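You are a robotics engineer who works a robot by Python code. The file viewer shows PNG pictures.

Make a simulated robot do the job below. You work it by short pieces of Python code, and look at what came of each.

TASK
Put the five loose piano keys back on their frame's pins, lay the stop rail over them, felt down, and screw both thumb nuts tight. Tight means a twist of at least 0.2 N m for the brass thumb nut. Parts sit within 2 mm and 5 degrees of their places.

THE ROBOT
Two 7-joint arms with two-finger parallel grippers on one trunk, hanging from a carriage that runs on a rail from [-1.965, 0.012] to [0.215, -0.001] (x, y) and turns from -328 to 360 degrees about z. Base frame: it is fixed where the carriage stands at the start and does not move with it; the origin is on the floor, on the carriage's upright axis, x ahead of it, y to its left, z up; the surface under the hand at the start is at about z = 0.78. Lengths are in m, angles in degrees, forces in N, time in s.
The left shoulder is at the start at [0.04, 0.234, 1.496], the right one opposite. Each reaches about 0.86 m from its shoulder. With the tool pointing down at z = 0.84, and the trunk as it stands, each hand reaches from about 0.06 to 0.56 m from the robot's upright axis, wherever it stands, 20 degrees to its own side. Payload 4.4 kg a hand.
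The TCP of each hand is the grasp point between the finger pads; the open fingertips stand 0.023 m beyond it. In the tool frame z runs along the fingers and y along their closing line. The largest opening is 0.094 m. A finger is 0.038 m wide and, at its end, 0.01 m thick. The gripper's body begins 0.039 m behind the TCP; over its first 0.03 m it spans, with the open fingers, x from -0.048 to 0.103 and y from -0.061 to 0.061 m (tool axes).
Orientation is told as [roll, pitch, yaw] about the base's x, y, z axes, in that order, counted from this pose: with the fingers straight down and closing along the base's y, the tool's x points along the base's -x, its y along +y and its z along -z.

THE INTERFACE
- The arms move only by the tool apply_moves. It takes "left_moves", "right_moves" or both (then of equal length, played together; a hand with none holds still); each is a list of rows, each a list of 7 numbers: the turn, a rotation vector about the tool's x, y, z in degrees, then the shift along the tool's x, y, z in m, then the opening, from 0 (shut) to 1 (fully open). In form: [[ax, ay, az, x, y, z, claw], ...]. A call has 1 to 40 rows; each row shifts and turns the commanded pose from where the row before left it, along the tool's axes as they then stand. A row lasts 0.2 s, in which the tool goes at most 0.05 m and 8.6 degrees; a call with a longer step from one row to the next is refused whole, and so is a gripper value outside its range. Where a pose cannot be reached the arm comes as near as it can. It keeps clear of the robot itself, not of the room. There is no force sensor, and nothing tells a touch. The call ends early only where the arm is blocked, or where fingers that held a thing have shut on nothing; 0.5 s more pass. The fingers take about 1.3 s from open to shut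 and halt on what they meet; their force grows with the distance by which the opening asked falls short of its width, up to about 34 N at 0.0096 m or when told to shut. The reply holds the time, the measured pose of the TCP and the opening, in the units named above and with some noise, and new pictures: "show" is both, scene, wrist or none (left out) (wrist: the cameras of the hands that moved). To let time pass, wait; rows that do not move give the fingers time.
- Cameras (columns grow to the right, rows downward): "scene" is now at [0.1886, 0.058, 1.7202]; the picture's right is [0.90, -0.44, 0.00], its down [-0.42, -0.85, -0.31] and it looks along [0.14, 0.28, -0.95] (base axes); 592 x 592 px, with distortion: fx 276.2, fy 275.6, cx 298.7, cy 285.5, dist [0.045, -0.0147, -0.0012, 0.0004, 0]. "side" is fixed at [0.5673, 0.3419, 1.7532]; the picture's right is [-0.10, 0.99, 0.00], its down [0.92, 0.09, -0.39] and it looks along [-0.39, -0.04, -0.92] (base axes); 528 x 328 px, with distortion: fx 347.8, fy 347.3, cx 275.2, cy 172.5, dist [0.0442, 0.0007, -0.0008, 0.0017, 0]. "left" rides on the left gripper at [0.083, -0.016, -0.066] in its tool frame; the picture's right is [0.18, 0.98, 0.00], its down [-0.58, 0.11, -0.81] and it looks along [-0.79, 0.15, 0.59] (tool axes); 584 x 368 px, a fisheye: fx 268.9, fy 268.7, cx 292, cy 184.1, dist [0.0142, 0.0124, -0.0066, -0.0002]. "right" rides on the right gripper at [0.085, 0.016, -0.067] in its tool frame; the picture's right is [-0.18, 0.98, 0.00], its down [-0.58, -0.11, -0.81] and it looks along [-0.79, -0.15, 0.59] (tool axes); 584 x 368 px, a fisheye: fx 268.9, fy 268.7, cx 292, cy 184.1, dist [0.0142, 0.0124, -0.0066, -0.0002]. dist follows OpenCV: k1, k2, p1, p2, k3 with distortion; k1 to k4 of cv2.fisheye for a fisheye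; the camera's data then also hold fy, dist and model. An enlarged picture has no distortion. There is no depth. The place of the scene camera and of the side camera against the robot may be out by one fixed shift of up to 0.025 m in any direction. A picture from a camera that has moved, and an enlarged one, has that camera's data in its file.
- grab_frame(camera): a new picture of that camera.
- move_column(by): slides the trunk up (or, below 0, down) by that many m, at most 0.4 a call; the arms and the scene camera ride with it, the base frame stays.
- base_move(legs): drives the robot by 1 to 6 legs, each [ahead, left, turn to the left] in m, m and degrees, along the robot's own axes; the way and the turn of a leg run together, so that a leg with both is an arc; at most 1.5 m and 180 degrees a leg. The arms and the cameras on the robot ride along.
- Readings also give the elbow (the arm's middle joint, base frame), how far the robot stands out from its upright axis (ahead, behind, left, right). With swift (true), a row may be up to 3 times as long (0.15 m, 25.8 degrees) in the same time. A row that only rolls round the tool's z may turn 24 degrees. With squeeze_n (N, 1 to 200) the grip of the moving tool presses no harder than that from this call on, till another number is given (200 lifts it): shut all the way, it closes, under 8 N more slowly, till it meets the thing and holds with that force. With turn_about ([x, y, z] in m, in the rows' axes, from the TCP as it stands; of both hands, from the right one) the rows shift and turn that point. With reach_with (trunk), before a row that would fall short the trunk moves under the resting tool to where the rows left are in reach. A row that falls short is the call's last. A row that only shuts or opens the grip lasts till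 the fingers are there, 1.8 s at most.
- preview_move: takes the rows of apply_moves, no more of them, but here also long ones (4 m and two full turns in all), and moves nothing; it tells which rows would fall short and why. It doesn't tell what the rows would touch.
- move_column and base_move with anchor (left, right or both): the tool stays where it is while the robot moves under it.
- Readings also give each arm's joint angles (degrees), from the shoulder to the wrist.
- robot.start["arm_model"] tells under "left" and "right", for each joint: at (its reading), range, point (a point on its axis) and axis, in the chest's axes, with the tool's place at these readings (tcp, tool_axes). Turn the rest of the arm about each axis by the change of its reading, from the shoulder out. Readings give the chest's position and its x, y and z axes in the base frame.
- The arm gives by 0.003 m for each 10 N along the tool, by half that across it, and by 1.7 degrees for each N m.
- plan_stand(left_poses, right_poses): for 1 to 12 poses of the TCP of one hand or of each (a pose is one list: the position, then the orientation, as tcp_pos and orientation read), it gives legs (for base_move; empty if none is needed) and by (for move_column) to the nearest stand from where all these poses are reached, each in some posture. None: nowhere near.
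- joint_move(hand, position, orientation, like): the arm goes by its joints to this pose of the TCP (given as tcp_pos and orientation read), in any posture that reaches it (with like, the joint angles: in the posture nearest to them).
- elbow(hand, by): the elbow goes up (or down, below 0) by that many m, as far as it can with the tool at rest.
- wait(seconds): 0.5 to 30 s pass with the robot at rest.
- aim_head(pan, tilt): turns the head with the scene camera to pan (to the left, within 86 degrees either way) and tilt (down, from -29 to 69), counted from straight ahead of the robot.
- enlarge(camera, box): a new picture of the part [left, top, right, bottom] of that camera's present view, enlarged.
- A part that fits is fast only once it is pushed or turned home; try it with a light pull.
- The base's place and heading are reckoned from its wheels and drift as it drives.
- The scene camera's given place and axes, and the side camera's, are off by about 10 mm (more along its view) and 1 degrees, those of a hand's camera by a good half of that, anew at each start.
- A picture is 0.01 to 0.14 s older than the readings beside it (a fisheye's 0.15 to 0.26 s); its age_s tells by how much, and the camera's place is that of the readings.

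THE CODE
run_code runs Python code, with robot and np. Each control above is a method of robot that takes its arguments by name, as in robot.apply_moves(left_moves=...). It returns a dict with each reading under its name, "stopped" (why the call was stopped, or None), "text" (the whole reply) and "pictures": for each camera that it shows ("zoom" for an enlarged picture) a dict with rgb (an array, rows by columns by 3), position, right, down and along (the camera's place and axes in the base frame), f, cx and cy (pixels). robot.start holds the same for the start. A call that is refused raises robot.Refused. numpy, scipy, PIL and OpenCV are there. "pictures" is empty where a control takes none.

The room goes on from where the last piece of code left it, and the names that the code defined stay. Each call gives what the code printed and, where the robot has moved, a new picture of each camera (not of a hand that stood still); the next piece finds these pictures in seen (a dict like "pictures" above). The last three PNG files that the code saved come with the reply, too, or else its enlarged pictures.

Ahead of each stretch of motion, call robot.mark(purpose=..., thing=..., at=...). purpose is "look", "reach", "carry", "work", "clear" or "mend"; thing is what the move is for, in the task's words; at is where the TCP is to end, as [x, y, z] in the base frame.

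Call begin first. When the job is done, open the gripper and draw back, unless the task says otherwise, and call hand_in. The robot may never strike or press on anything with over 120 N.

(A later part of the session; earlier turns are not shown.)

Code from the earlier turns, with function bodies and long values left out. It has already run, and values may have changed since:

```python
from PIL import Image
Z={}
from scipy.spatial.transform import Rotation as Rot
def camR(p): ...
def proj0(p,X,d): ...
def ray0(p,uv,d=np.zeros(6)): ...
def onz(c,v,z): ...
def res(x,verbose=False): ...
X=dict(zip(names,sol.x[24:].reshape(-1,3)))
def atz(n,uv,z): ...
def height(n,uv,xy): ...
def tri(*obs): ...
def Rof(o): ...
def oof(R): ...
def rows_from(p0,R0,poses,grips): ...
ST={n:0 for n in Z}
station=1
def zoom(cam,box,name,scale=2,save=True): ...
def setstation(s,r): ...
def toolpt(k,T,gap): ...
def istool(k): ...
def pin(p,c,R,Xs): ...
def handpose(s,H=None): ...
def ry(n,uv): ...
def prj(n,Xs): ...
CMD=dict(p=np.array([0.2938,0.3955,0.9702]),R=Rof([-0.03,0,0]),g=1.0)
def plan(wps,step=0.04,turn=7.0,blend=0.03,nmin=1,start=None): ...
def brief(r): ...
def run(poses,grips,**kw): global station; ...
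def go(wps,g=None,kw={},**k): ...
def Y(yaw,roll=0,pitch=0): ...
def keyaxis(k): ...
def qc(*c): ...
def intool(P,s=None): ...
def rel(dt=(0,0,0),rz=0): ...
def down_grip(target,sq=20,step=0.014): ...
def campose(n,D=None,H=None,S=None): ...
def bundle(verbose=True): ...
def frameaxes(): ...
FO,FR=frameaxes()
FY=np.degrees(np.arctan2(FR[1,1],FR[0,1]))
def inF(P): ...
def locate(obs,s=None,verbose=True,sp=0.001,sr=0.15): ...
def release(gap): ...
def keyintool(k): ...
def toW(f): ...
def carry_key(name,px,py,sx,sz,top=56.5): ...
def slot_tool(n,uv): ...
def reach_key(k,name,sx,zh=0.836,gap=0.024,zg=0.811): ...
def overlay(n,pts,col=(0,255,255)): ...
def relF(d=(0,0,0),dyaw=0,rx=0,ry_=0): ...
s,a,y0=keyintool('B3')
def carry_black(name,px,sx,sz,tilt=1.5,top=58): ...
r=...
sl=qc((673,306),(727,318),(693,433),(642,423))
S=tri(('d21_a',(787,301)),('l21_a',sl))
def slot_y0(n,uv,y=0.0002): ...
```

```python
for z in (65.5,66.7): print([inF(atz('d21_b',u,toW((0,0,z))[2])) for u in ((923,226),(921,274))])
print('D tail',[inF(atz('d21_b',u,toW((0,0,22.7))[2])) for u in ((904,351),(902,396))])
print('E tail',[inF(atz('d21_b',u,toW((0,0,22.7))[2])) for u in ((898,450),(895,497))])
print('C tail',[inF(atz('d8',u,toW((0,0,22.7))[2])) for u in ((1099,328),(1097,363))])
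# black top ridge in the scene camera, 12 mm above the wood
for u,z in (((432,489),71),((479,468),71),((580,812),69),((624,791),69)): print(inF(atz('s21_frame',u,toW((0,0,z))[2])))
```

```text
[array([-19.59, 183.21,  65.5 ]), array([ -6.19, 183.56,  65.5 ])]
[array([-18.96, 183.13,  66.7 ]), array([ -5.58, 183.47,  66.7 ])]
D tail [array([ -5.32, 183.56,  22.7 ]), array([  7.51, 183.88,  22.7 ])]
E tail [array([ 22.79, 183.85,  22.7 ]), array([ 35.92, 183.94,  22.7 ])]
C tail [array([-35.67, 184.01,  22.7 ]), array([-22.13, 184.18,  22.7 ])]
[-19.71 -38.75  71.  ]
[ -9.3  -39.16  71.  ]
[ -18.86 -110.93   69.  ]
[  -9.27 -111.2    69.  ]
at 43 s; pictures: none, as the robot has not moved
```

```python
def relP(piv,d=(0,0,0),dyaw=0,rx=0,ry_=0):
    p,R=relF(d,dyaw,rx,ry_); piv=np.array(piv,float)/1000
    return p+CMD['R']@piv-R@piv,R
pv=(59.3,0,37)
r=go([relP(pv,(0.1,-0.2,-5),0.38,0.4),relP(pv,(0.1,-0.2,-30.4),0.38,1.0)],step=0.005,blend=0.001)
zoom('left',[170,0,420,230],'l22_a')
zoom('side',[180,115,340,200],'d22',2.5)
zoom('scene',[212,300,310,398],'s22_frame')
```

```text
st 22 t 45.0 stop None tcp [0.1278, 0.2985, 0.8655] [-0.1, -2.0, 90.0] gap 0.0119 err mm [-0.1  0.3  0.8] deg [-0.5  -0.1   0.03]
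   q [-44.1, 22.3, -3.5, 128.3, 11.4, -82.0, 106.8] elbow [-0.1792, 0.3753, 1.1059] chest z 1.3774 out [0.57, 0.256, 0.446, 0.308]
at 45 s; pictures: scene, left, side, l22_a.png, d22.png, s22_frame.png
```

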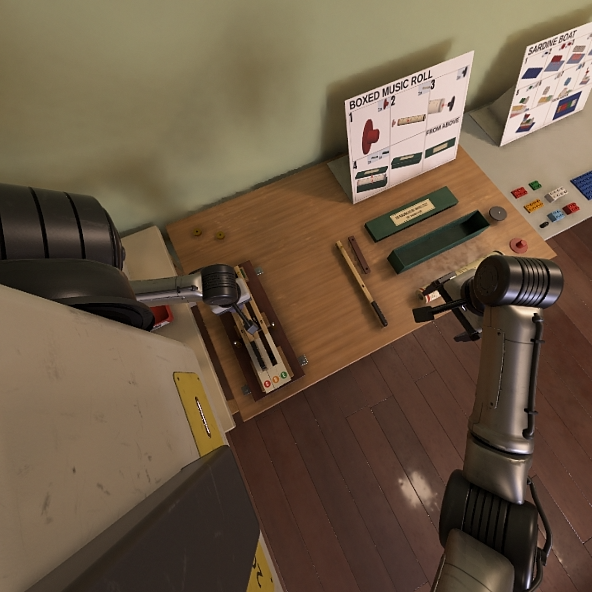

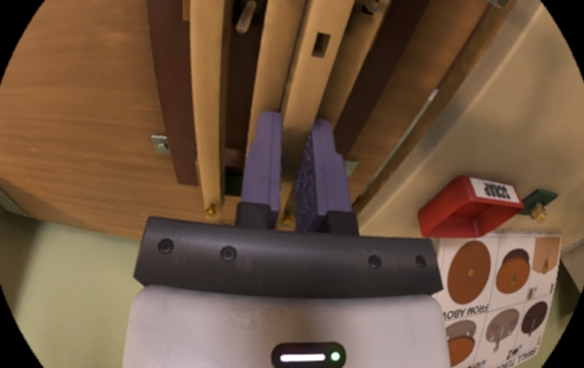

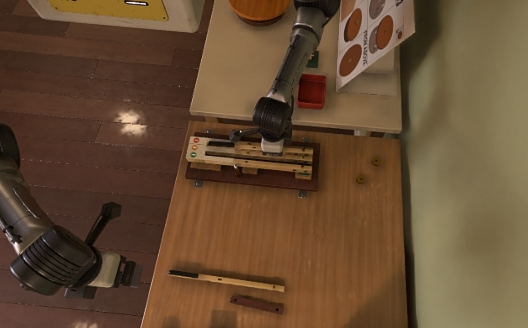

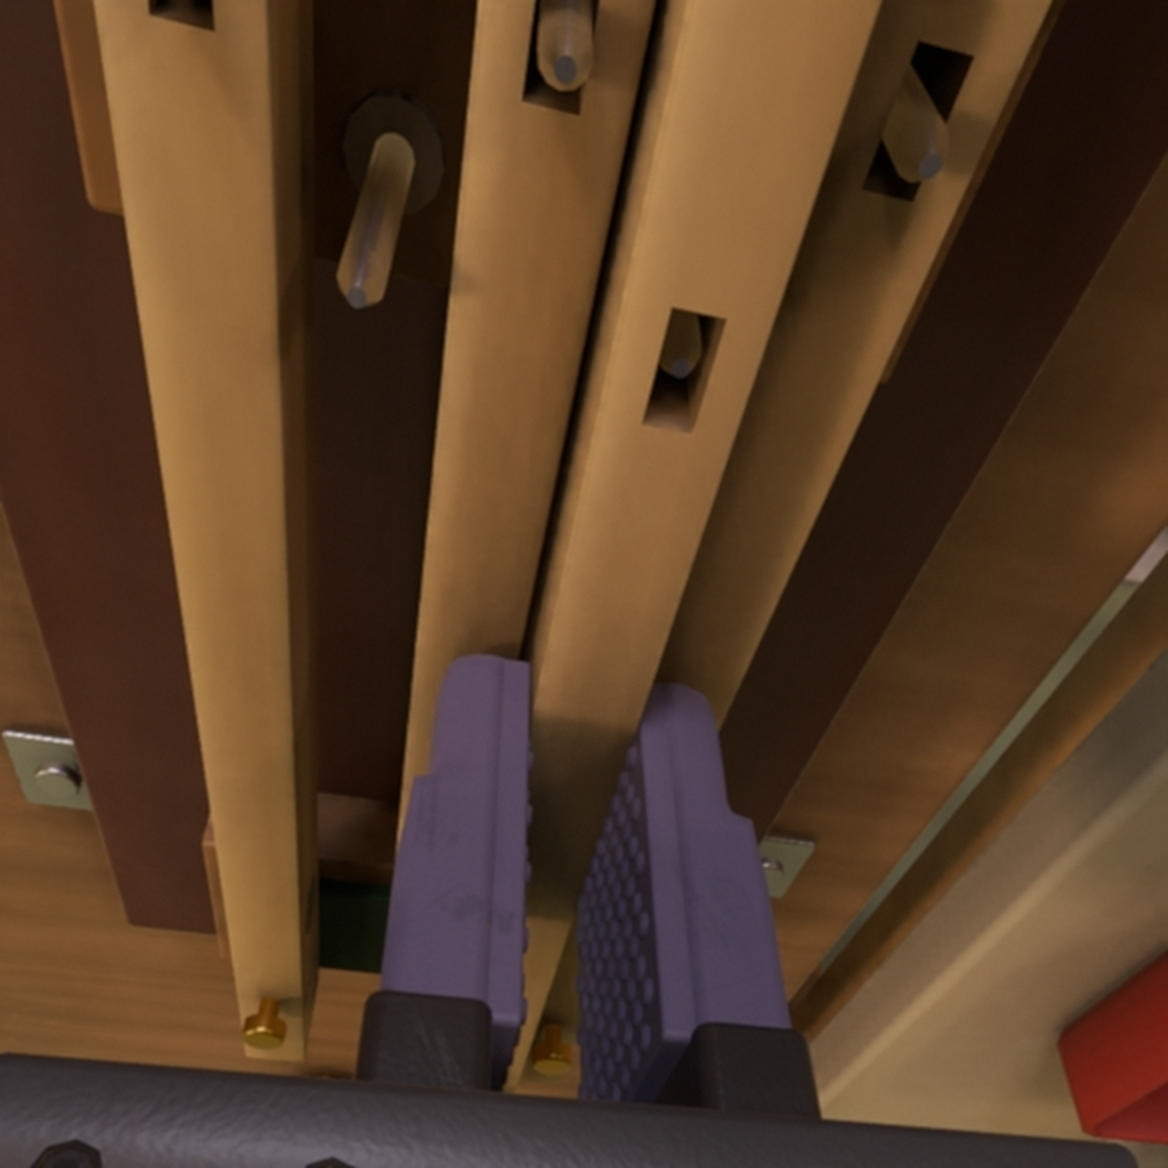

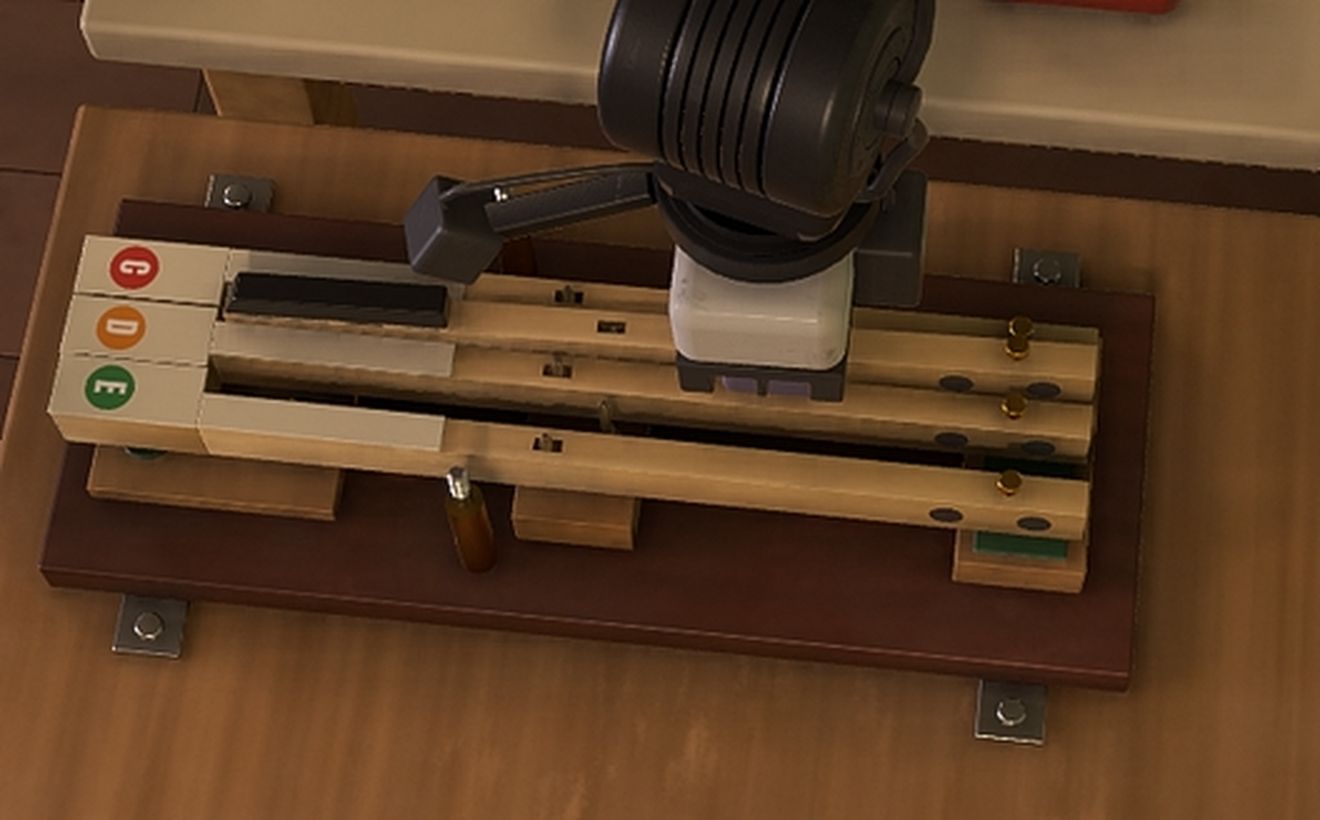

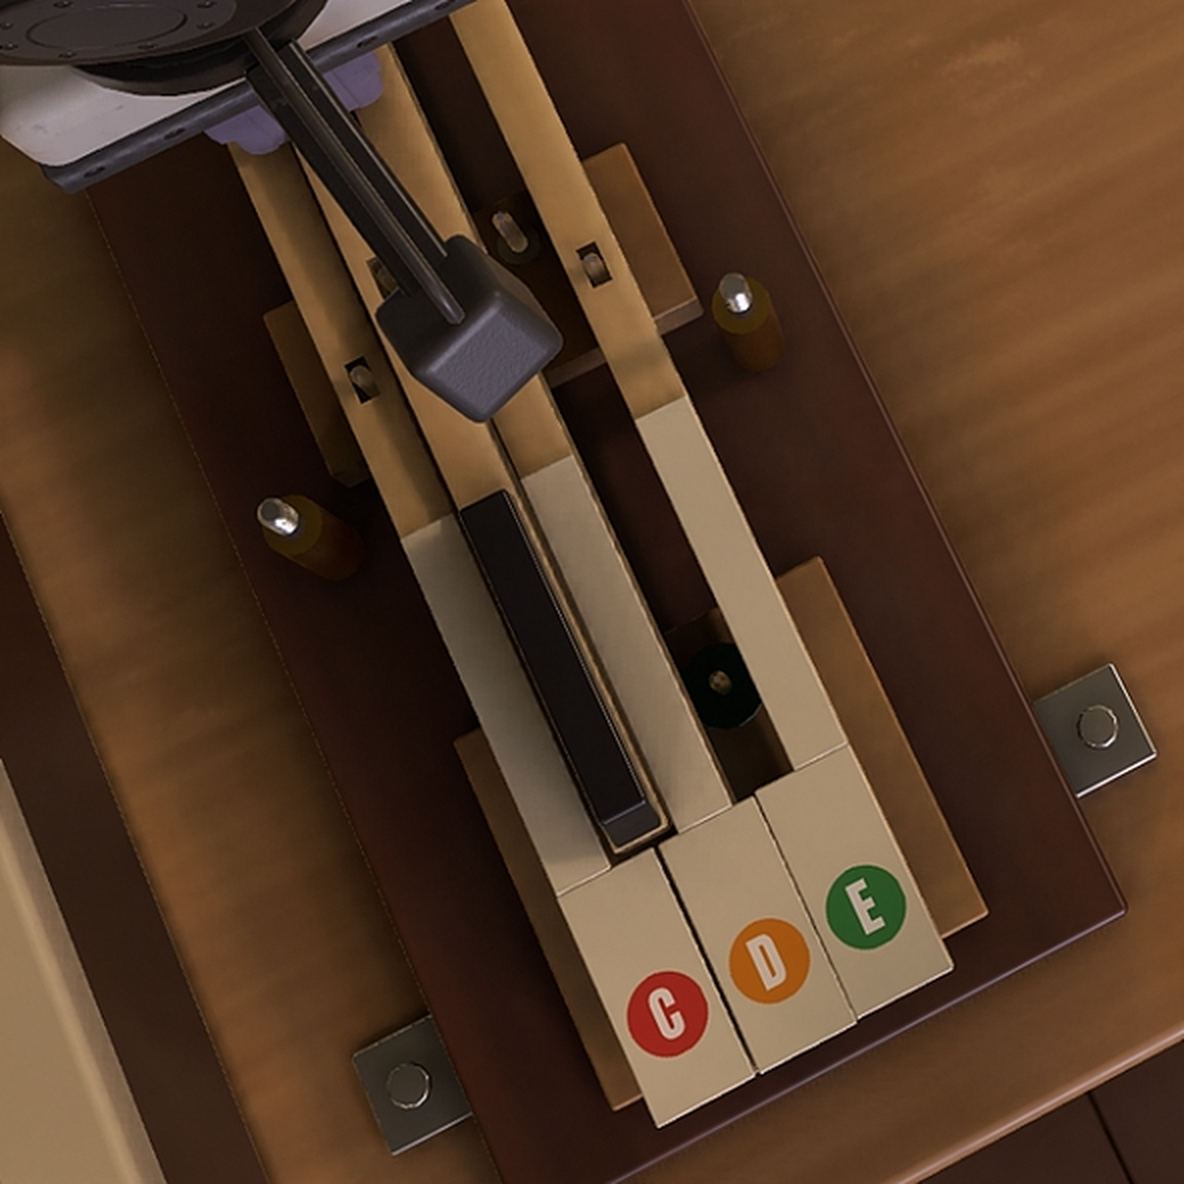

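```python
locate({'l22_a':dict(t2=(357,298),b2=(393,153),tD=(565,69),tC=(929,166),t1=(680,368),br3=(57,781))})
S=tri(('d22',(611,327)),('l22_a',sl)); print('slot',inF(S),intool(S)*1000)
print('front top +x',inF(tri(('d22',(224,318)),('s22_frame',(662,828)))),inF(atz('s22_frame',(616,853),toW((0,0,25.5))[2])))
ph,Rh,_=handpose(station); print('fingertip',inF(ph+Rh@[0.019,0,0.023]))
```

```text
hand in F [-14.32  76.16  48.68] [-0.15 -2.36 90.12] vs cmd [0.06 0.07 2.51] [-0.14 -0.15  0.15] max res 2.4
slot [-13.75  17.15  32.35] [59.6369  0.0154 13.8878]
front top +x [  -8.59 -117.93   21.57] [ -19.62 -117.97   25.5 ]
fingertip [-14.09  58.13  24.91]
at 45 s; pictures: none, as the robot has not moved
```

```python
q=relF((0,0,-1.8))
r=run([q],[0.0])
robot.mark(purpose='clear',thing='black piano key',at=[float(CMD['p'][0]),float(CMD['p'][1]),0.895])
r=release(0.020)
zoom('left',[170,0,420,230],'l24_a')
zoom('side',[180,115,340,200],'d24',2.5)
zoom('side',[160,150,400,320],'d24_all',2); overlay('d24_all',[X[k] for k in ['B2s','B2t1','B2t2','R1','R2','N1','N2']])
```

```text
st 23 t 45.5 stop None tcp [0.1282, 0.2986, 0.8654] [-0.1, -2.0, 90.0] gap 0.0119 err mm [0.3 0.4 2.5] deg [-0.5  -0.1   0.03]
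   q [-44.0, 22.4, -3.5, 128.2, 11.5, -82.0, 106.7] elbow [-0.1781, 0.3751, 1.103] chest z 1.3774 out [0.571, 0.255, 0.446, 0.308]
st 24 t 46.3 stop None tcp [0.1282, 0.2986, 0.8656] [0.1, -2.5, 89.7] gap 0.0199 err mm [0.3 0.4 2.7] deg [ 0.    0.1  -0.26]
   q [-43.9, 22.3, -3.7, 128.3, 11.0, -82.5, 106.7] elbow [-0.1785, 0.3754, 1.104] chest z 1.3773 out [0.57, 0.255, 0.445, 0.308]
at 46 s; pictures: scene, left, side, l24_a.png, d24.png, d24_all.png
```

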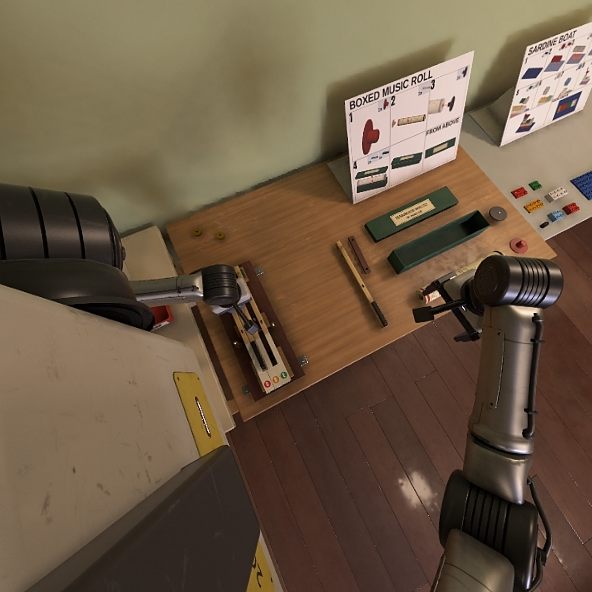

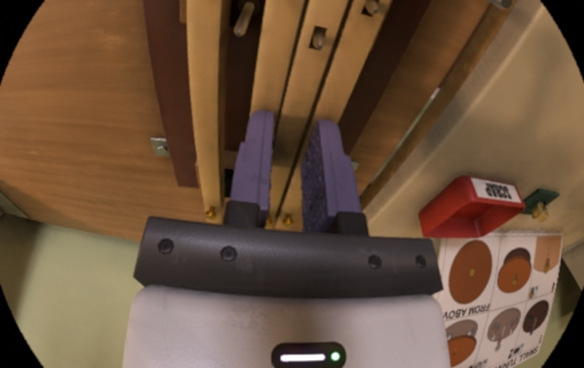

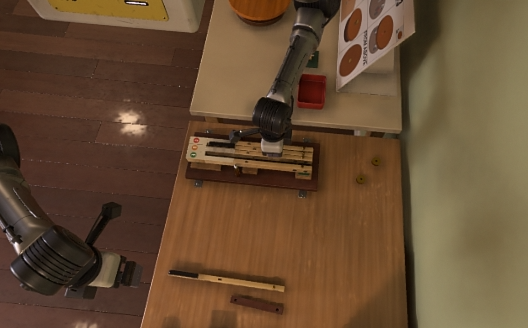

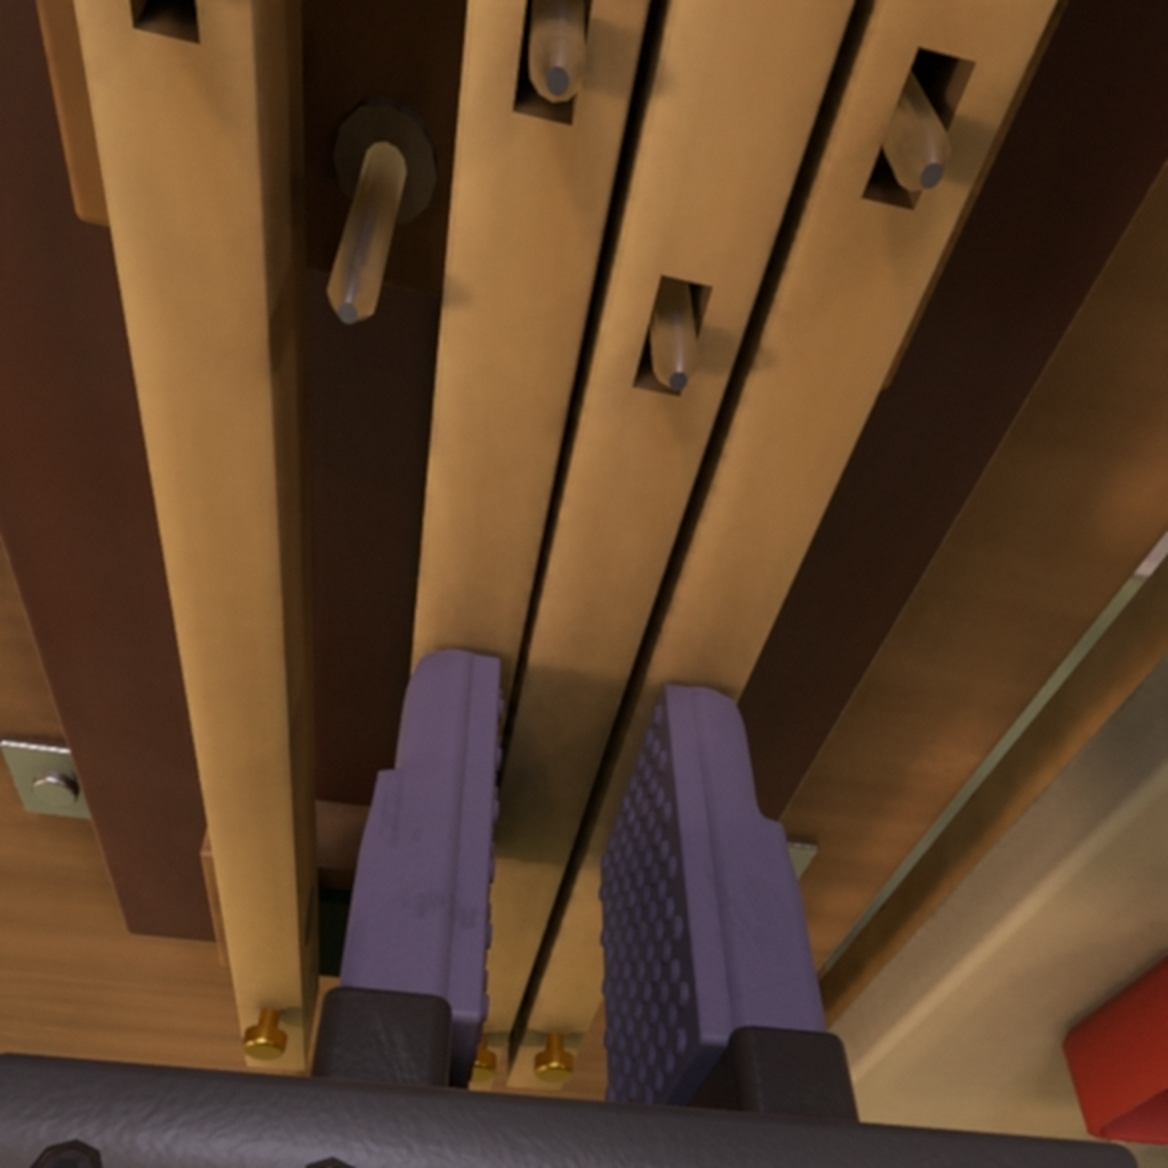

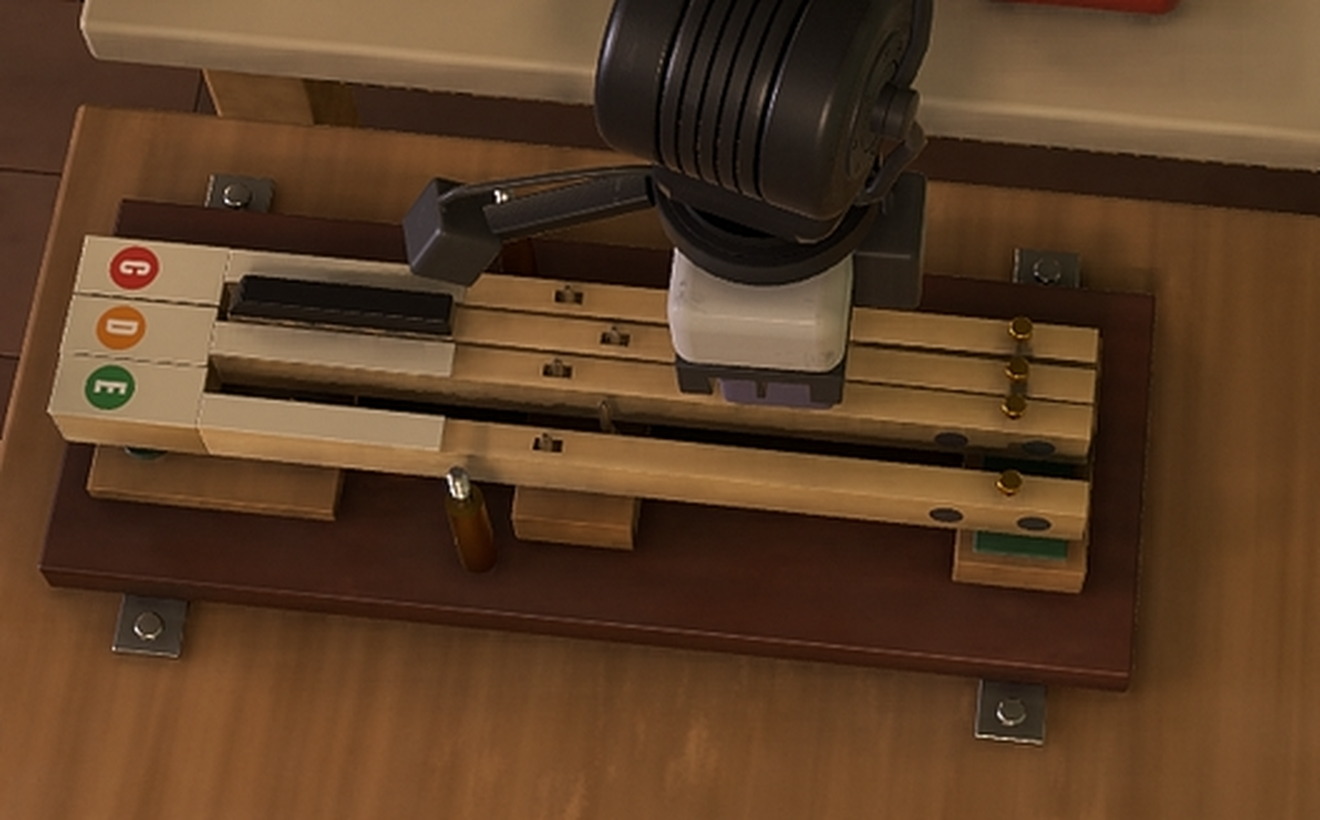

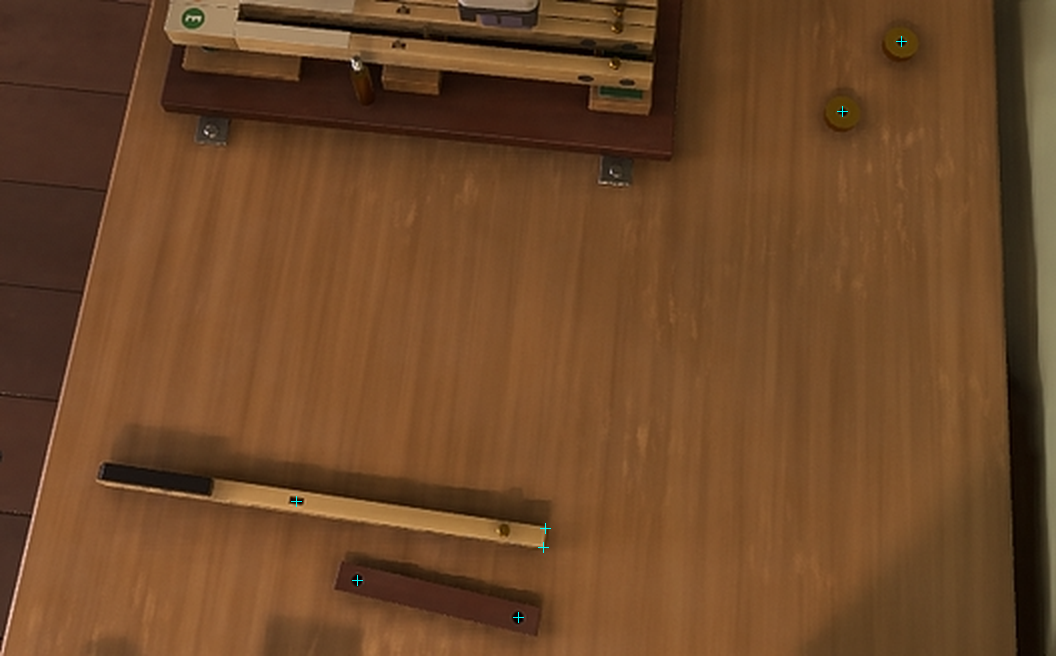

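```python
r=reach_key('B2','second black piano key',0.060,zg=0.8175)
zoom('left',[100,0,420,240],'l25_a')
zoom('scene',[212,300,310,398],'s25_frame')
```

```text
[0.4908 0.2524 0.801 ] 87.64549095045149
st 25 t 49.8 stop None tcp [0.4901, 0.2529, 0.8374] [-0.1, 0.1, 87.7] gap 0.024 err mm [-0.7  0.5  1.4] deg [-0.1  -0.1   0.05]
   q [15.8, 12.3, -14.5, 77.0, 15.6, -89.7, 98.7] elbow [0.1668, 0.3067, 1.0309] chest z 1.3769 out [0.571, 0.094, 0.374, 0.308]
at 50 s; pictures: scene, left, side, l25_a.png, s25_frame.png
```

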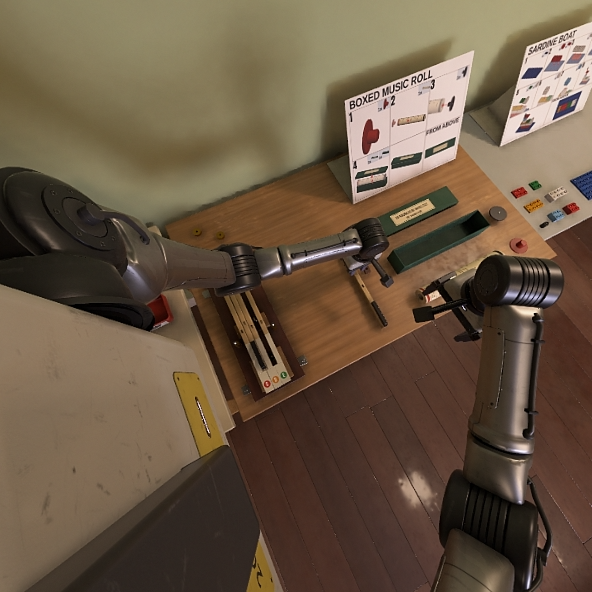

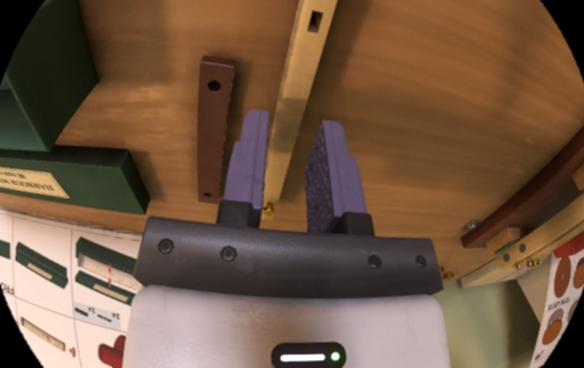

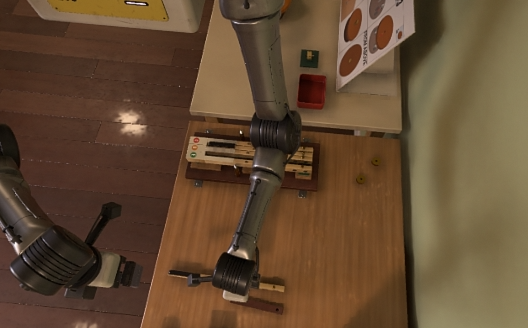

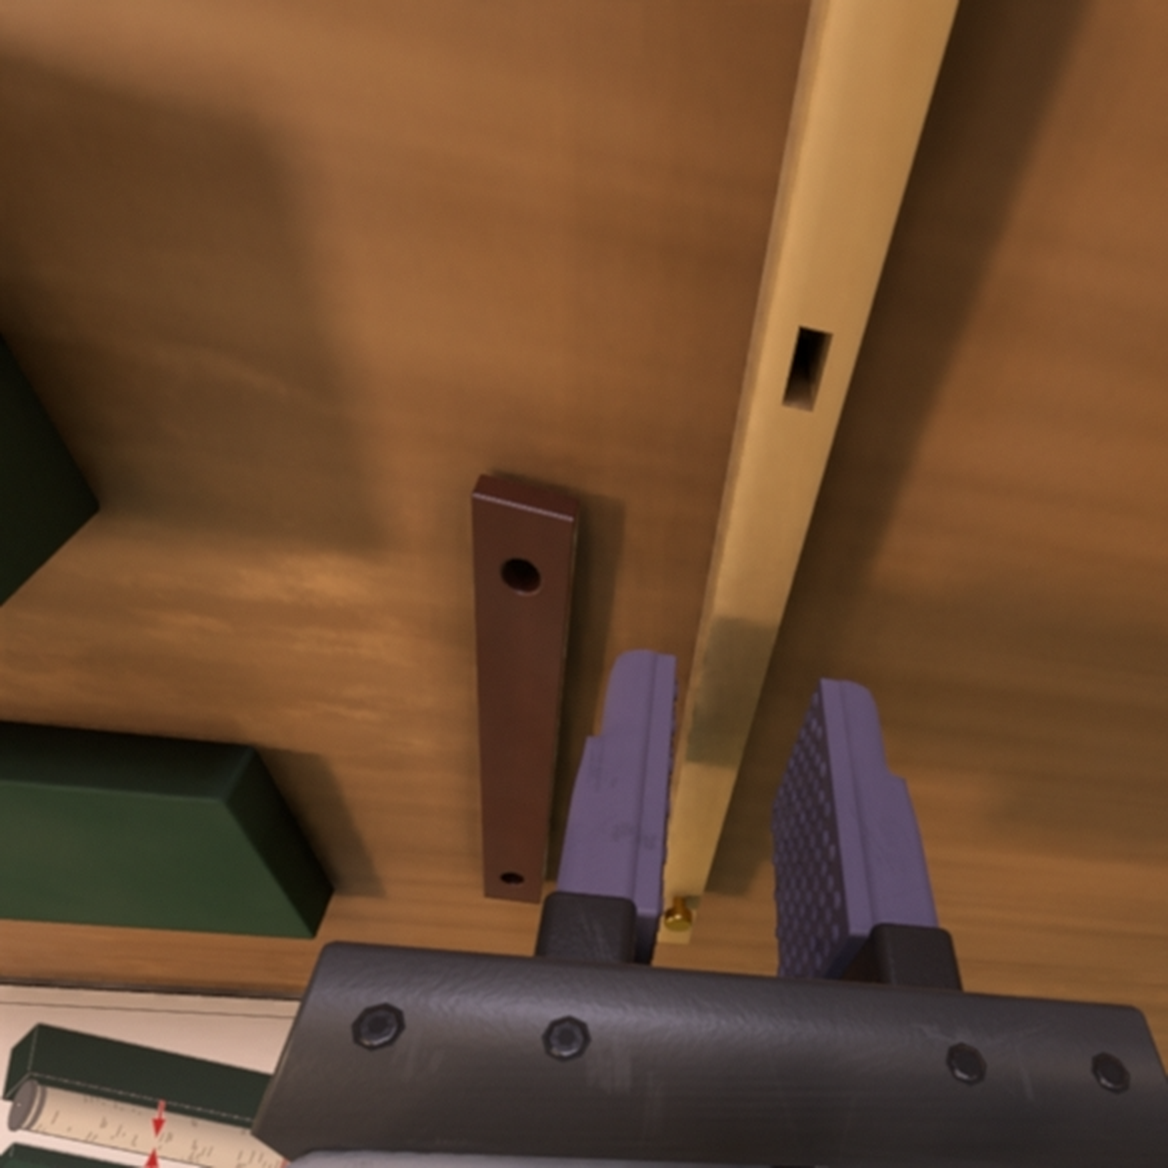

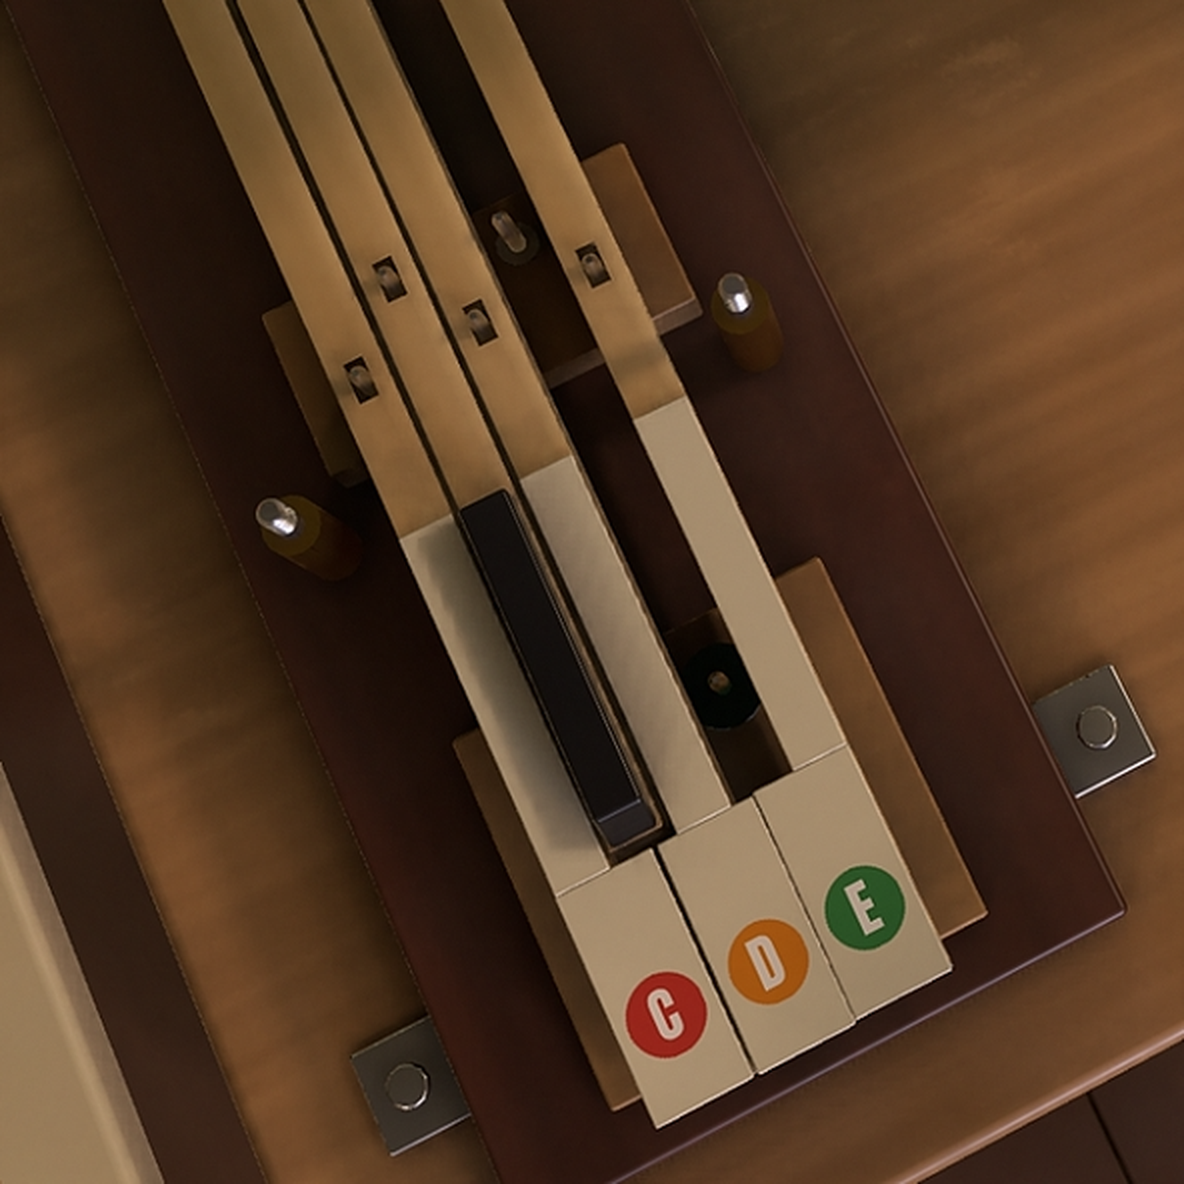

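```python
locate({'l25_a':dict(B2s=qc((800,326),(833,333),(812,411),(782,405)),B2t1=(690,943),R1=(521,577),R2=(512,879))})
s,a,y0=keyintool('B2')
assert abs(y0)<0.002 and abs(a)<1
r=down_grip(rel((s[0]-0.060,y0,CMD['p'][2]-0.8157),a),sq=24)
if r['stopped'] is None and 0.010<r['left_finger_gap']<0.0135:
    zoom('left',[160,70,240,150],'l26_rail',save=False)
    r=carry_black('second black piano key',14.15,60,16,tilt=2.0,top=56)
    zoom('left',[170,0,420,230],'l27_a')
    zoom('side',[200,128,290,184],'d27_a',2.5)
    zoom('scene',[212,300,310,398],'s27_frame')
```

```text
hand in F [348.48  33.43  17.67] [-0.02  0.03 87.63] vs cmd [-0.36  0.59  0.22] [-0.03 -0.02 -0.02] max res 3.2
slot [60.5508 -0.3921 35.2773] angle -0.016721789067691308 y at tcp -0.37441765689040096
st 26 t 52.3 stop None tcp [0.492, 0.2517, 0.8165] [-0.1, 0.0, 87.8] gap 0.0123 err mm [ 0.9 -0.1  0.8] deg [-0.   -0.1   0.14]
   q [16.3, 11.6, -14.7, 72.6, 15.0, -85.9, 98.0] elbow [0.1722, 0.3007, 1.0319] chest z 1.3769 out [0.57, 0.094, 0.368, 0.308]
st 27 t 55.6 stop None tcp [0.156, 0.2983, 0.8948] [0.1, -2.1, 89.6] gap 0.0123 err mm [-0.4 -0.3  2.2] deg [0.1  0.1  0.01]
   q [-39.9, 22.8, -2.5, 131.9, 13.6, -89.7, 106.3] elbow [-0.1615, 0.3795, 1.0901] chest z 1.3749 out [0.57, 0.233, 0.449, 0.308]
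at 56 s; pictures: scene, left, side, l27_a.png, d27_a.png, s27_frame.png
```

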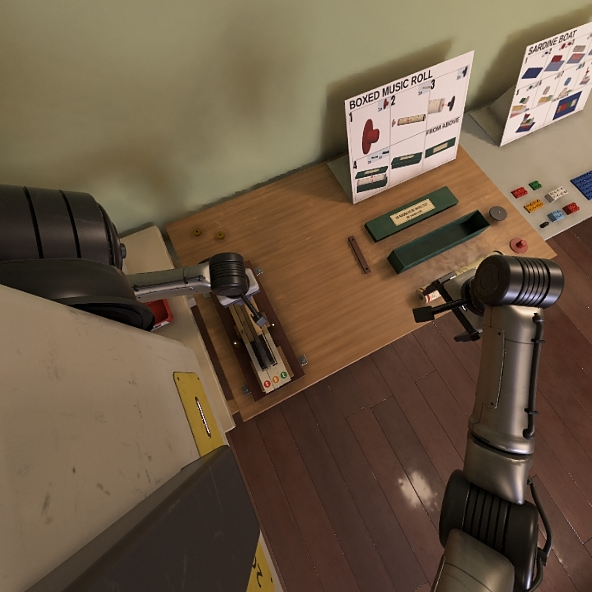

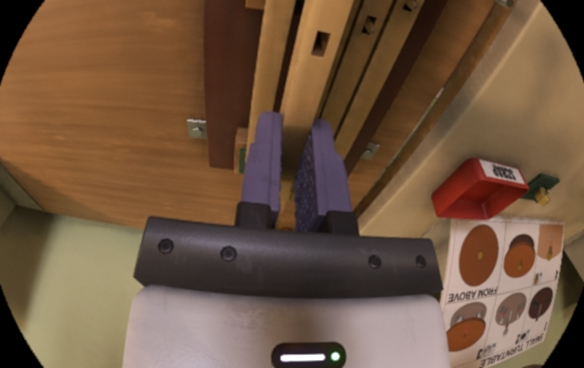

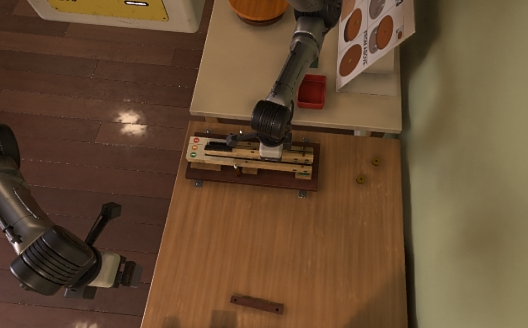

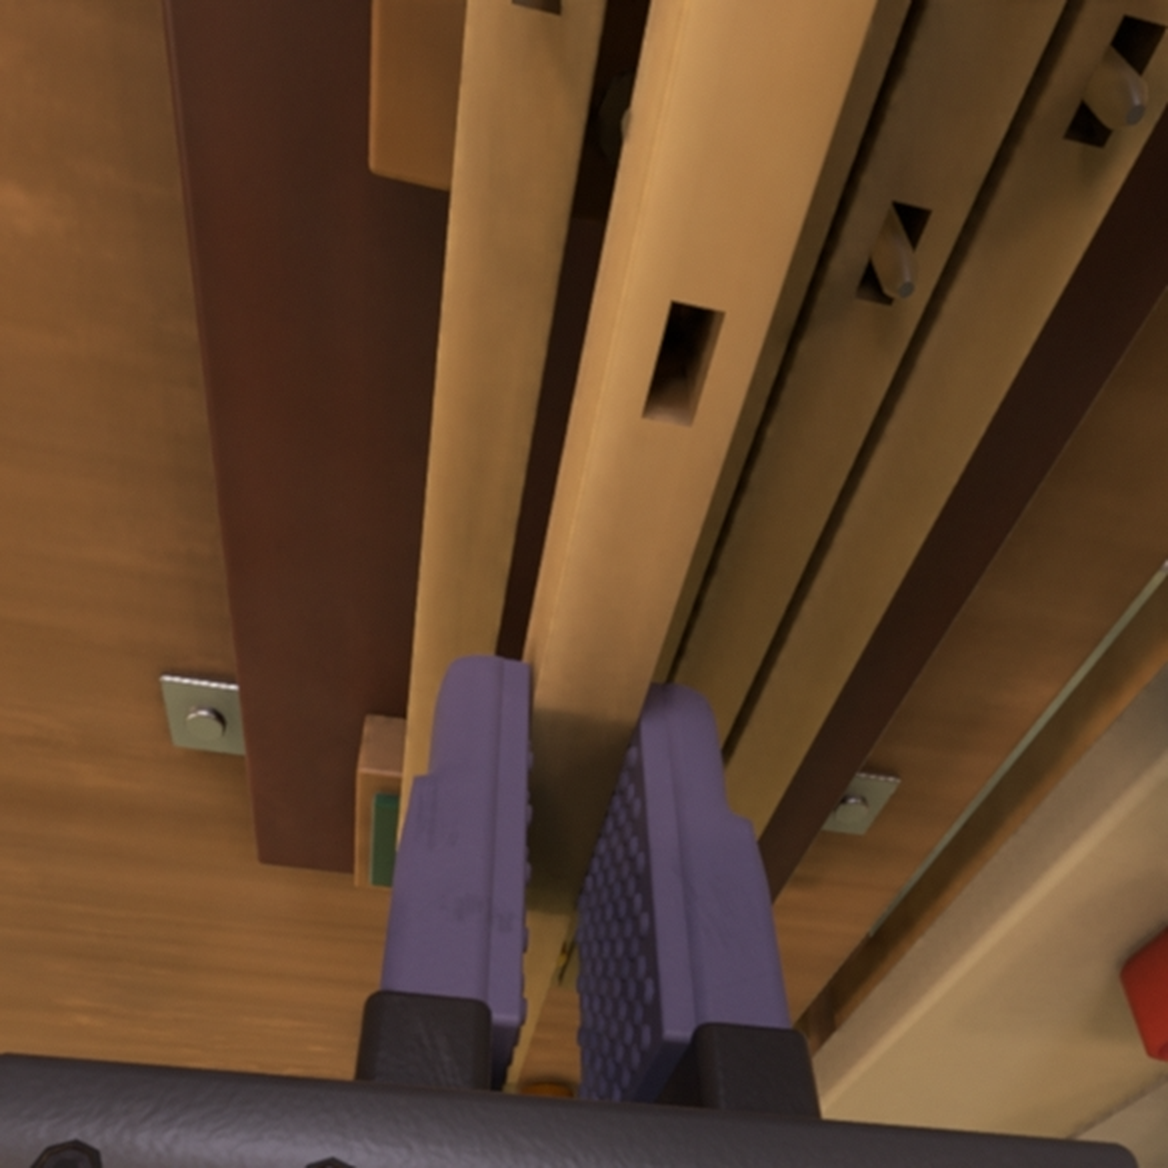

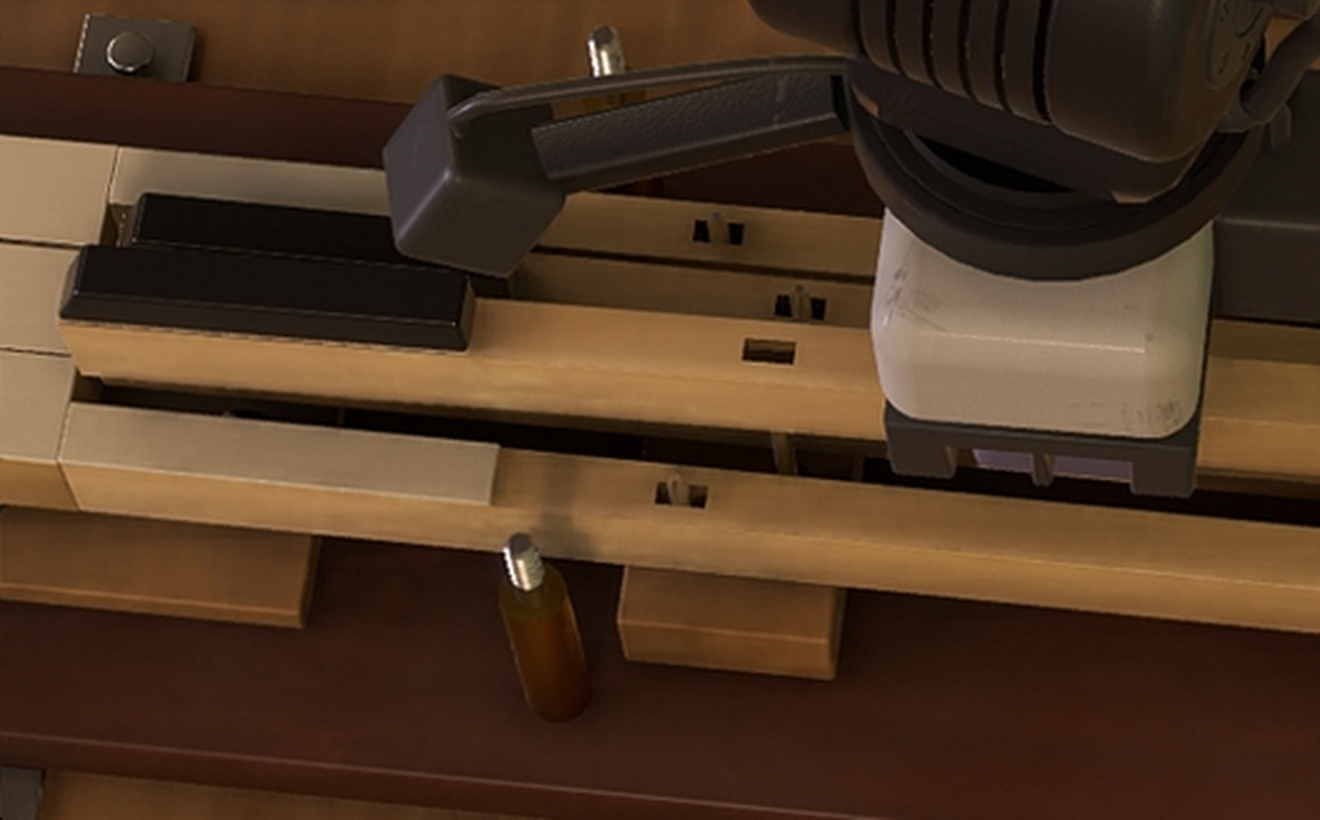

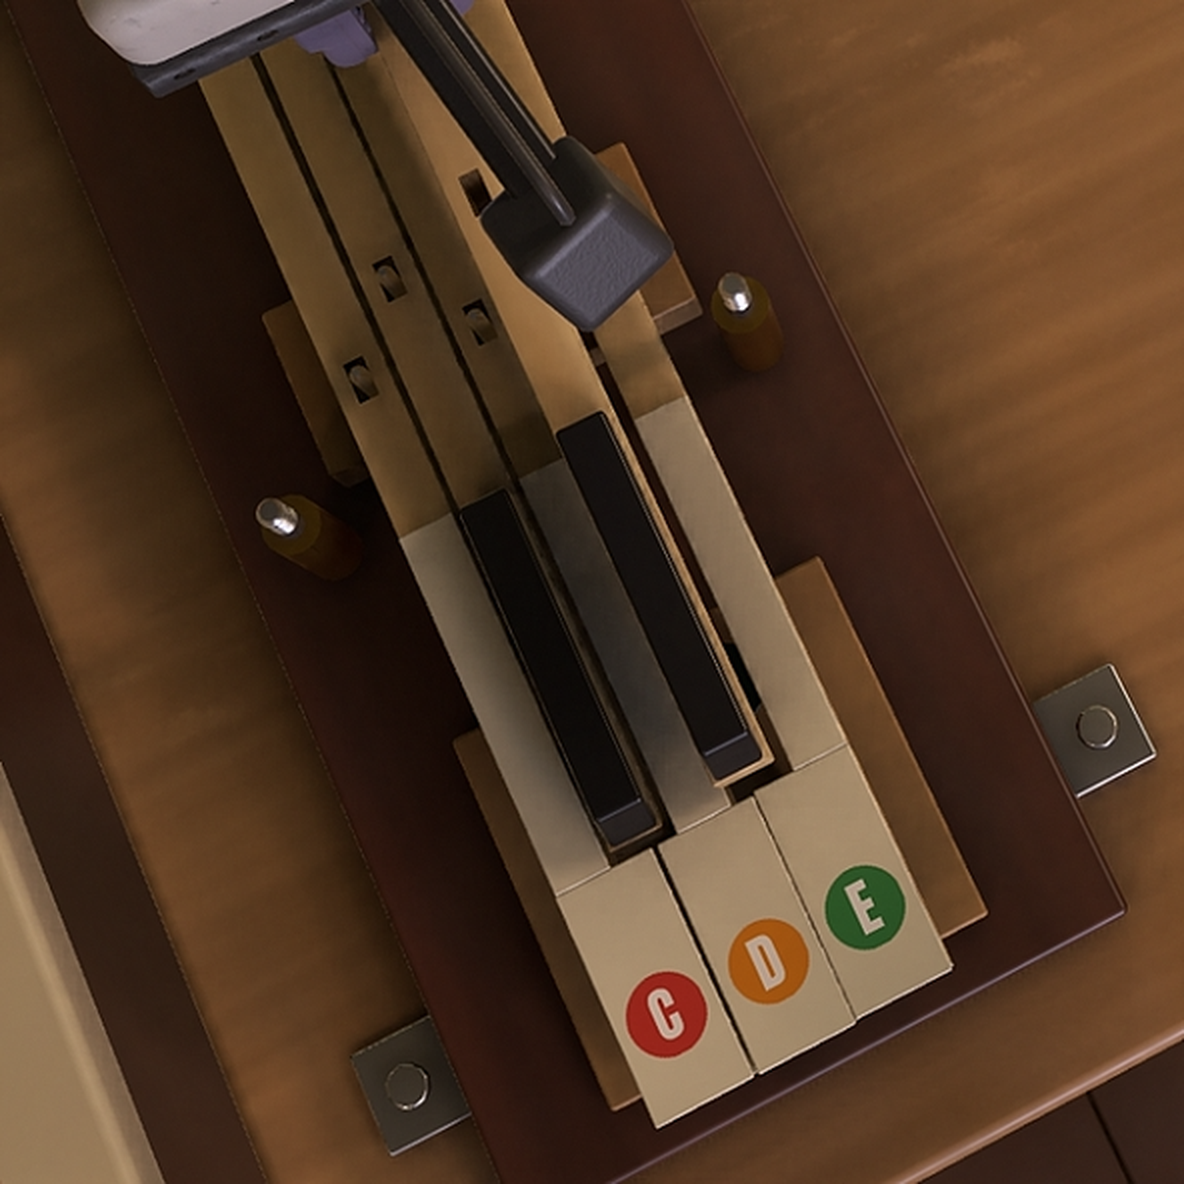

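```python
zoom('side',[245,125,335,200],'d27_b',2.5)
a=(255*(Z['l26_rail']['rgb']/255.)**0.55).astype(np.uint8); Image.fromarray(a).resize((900,900),Image.LANCZOS).save('l26_rail.png')
```

```text
at 56 s; pictures: d27_b.png, l26_rail.png
```

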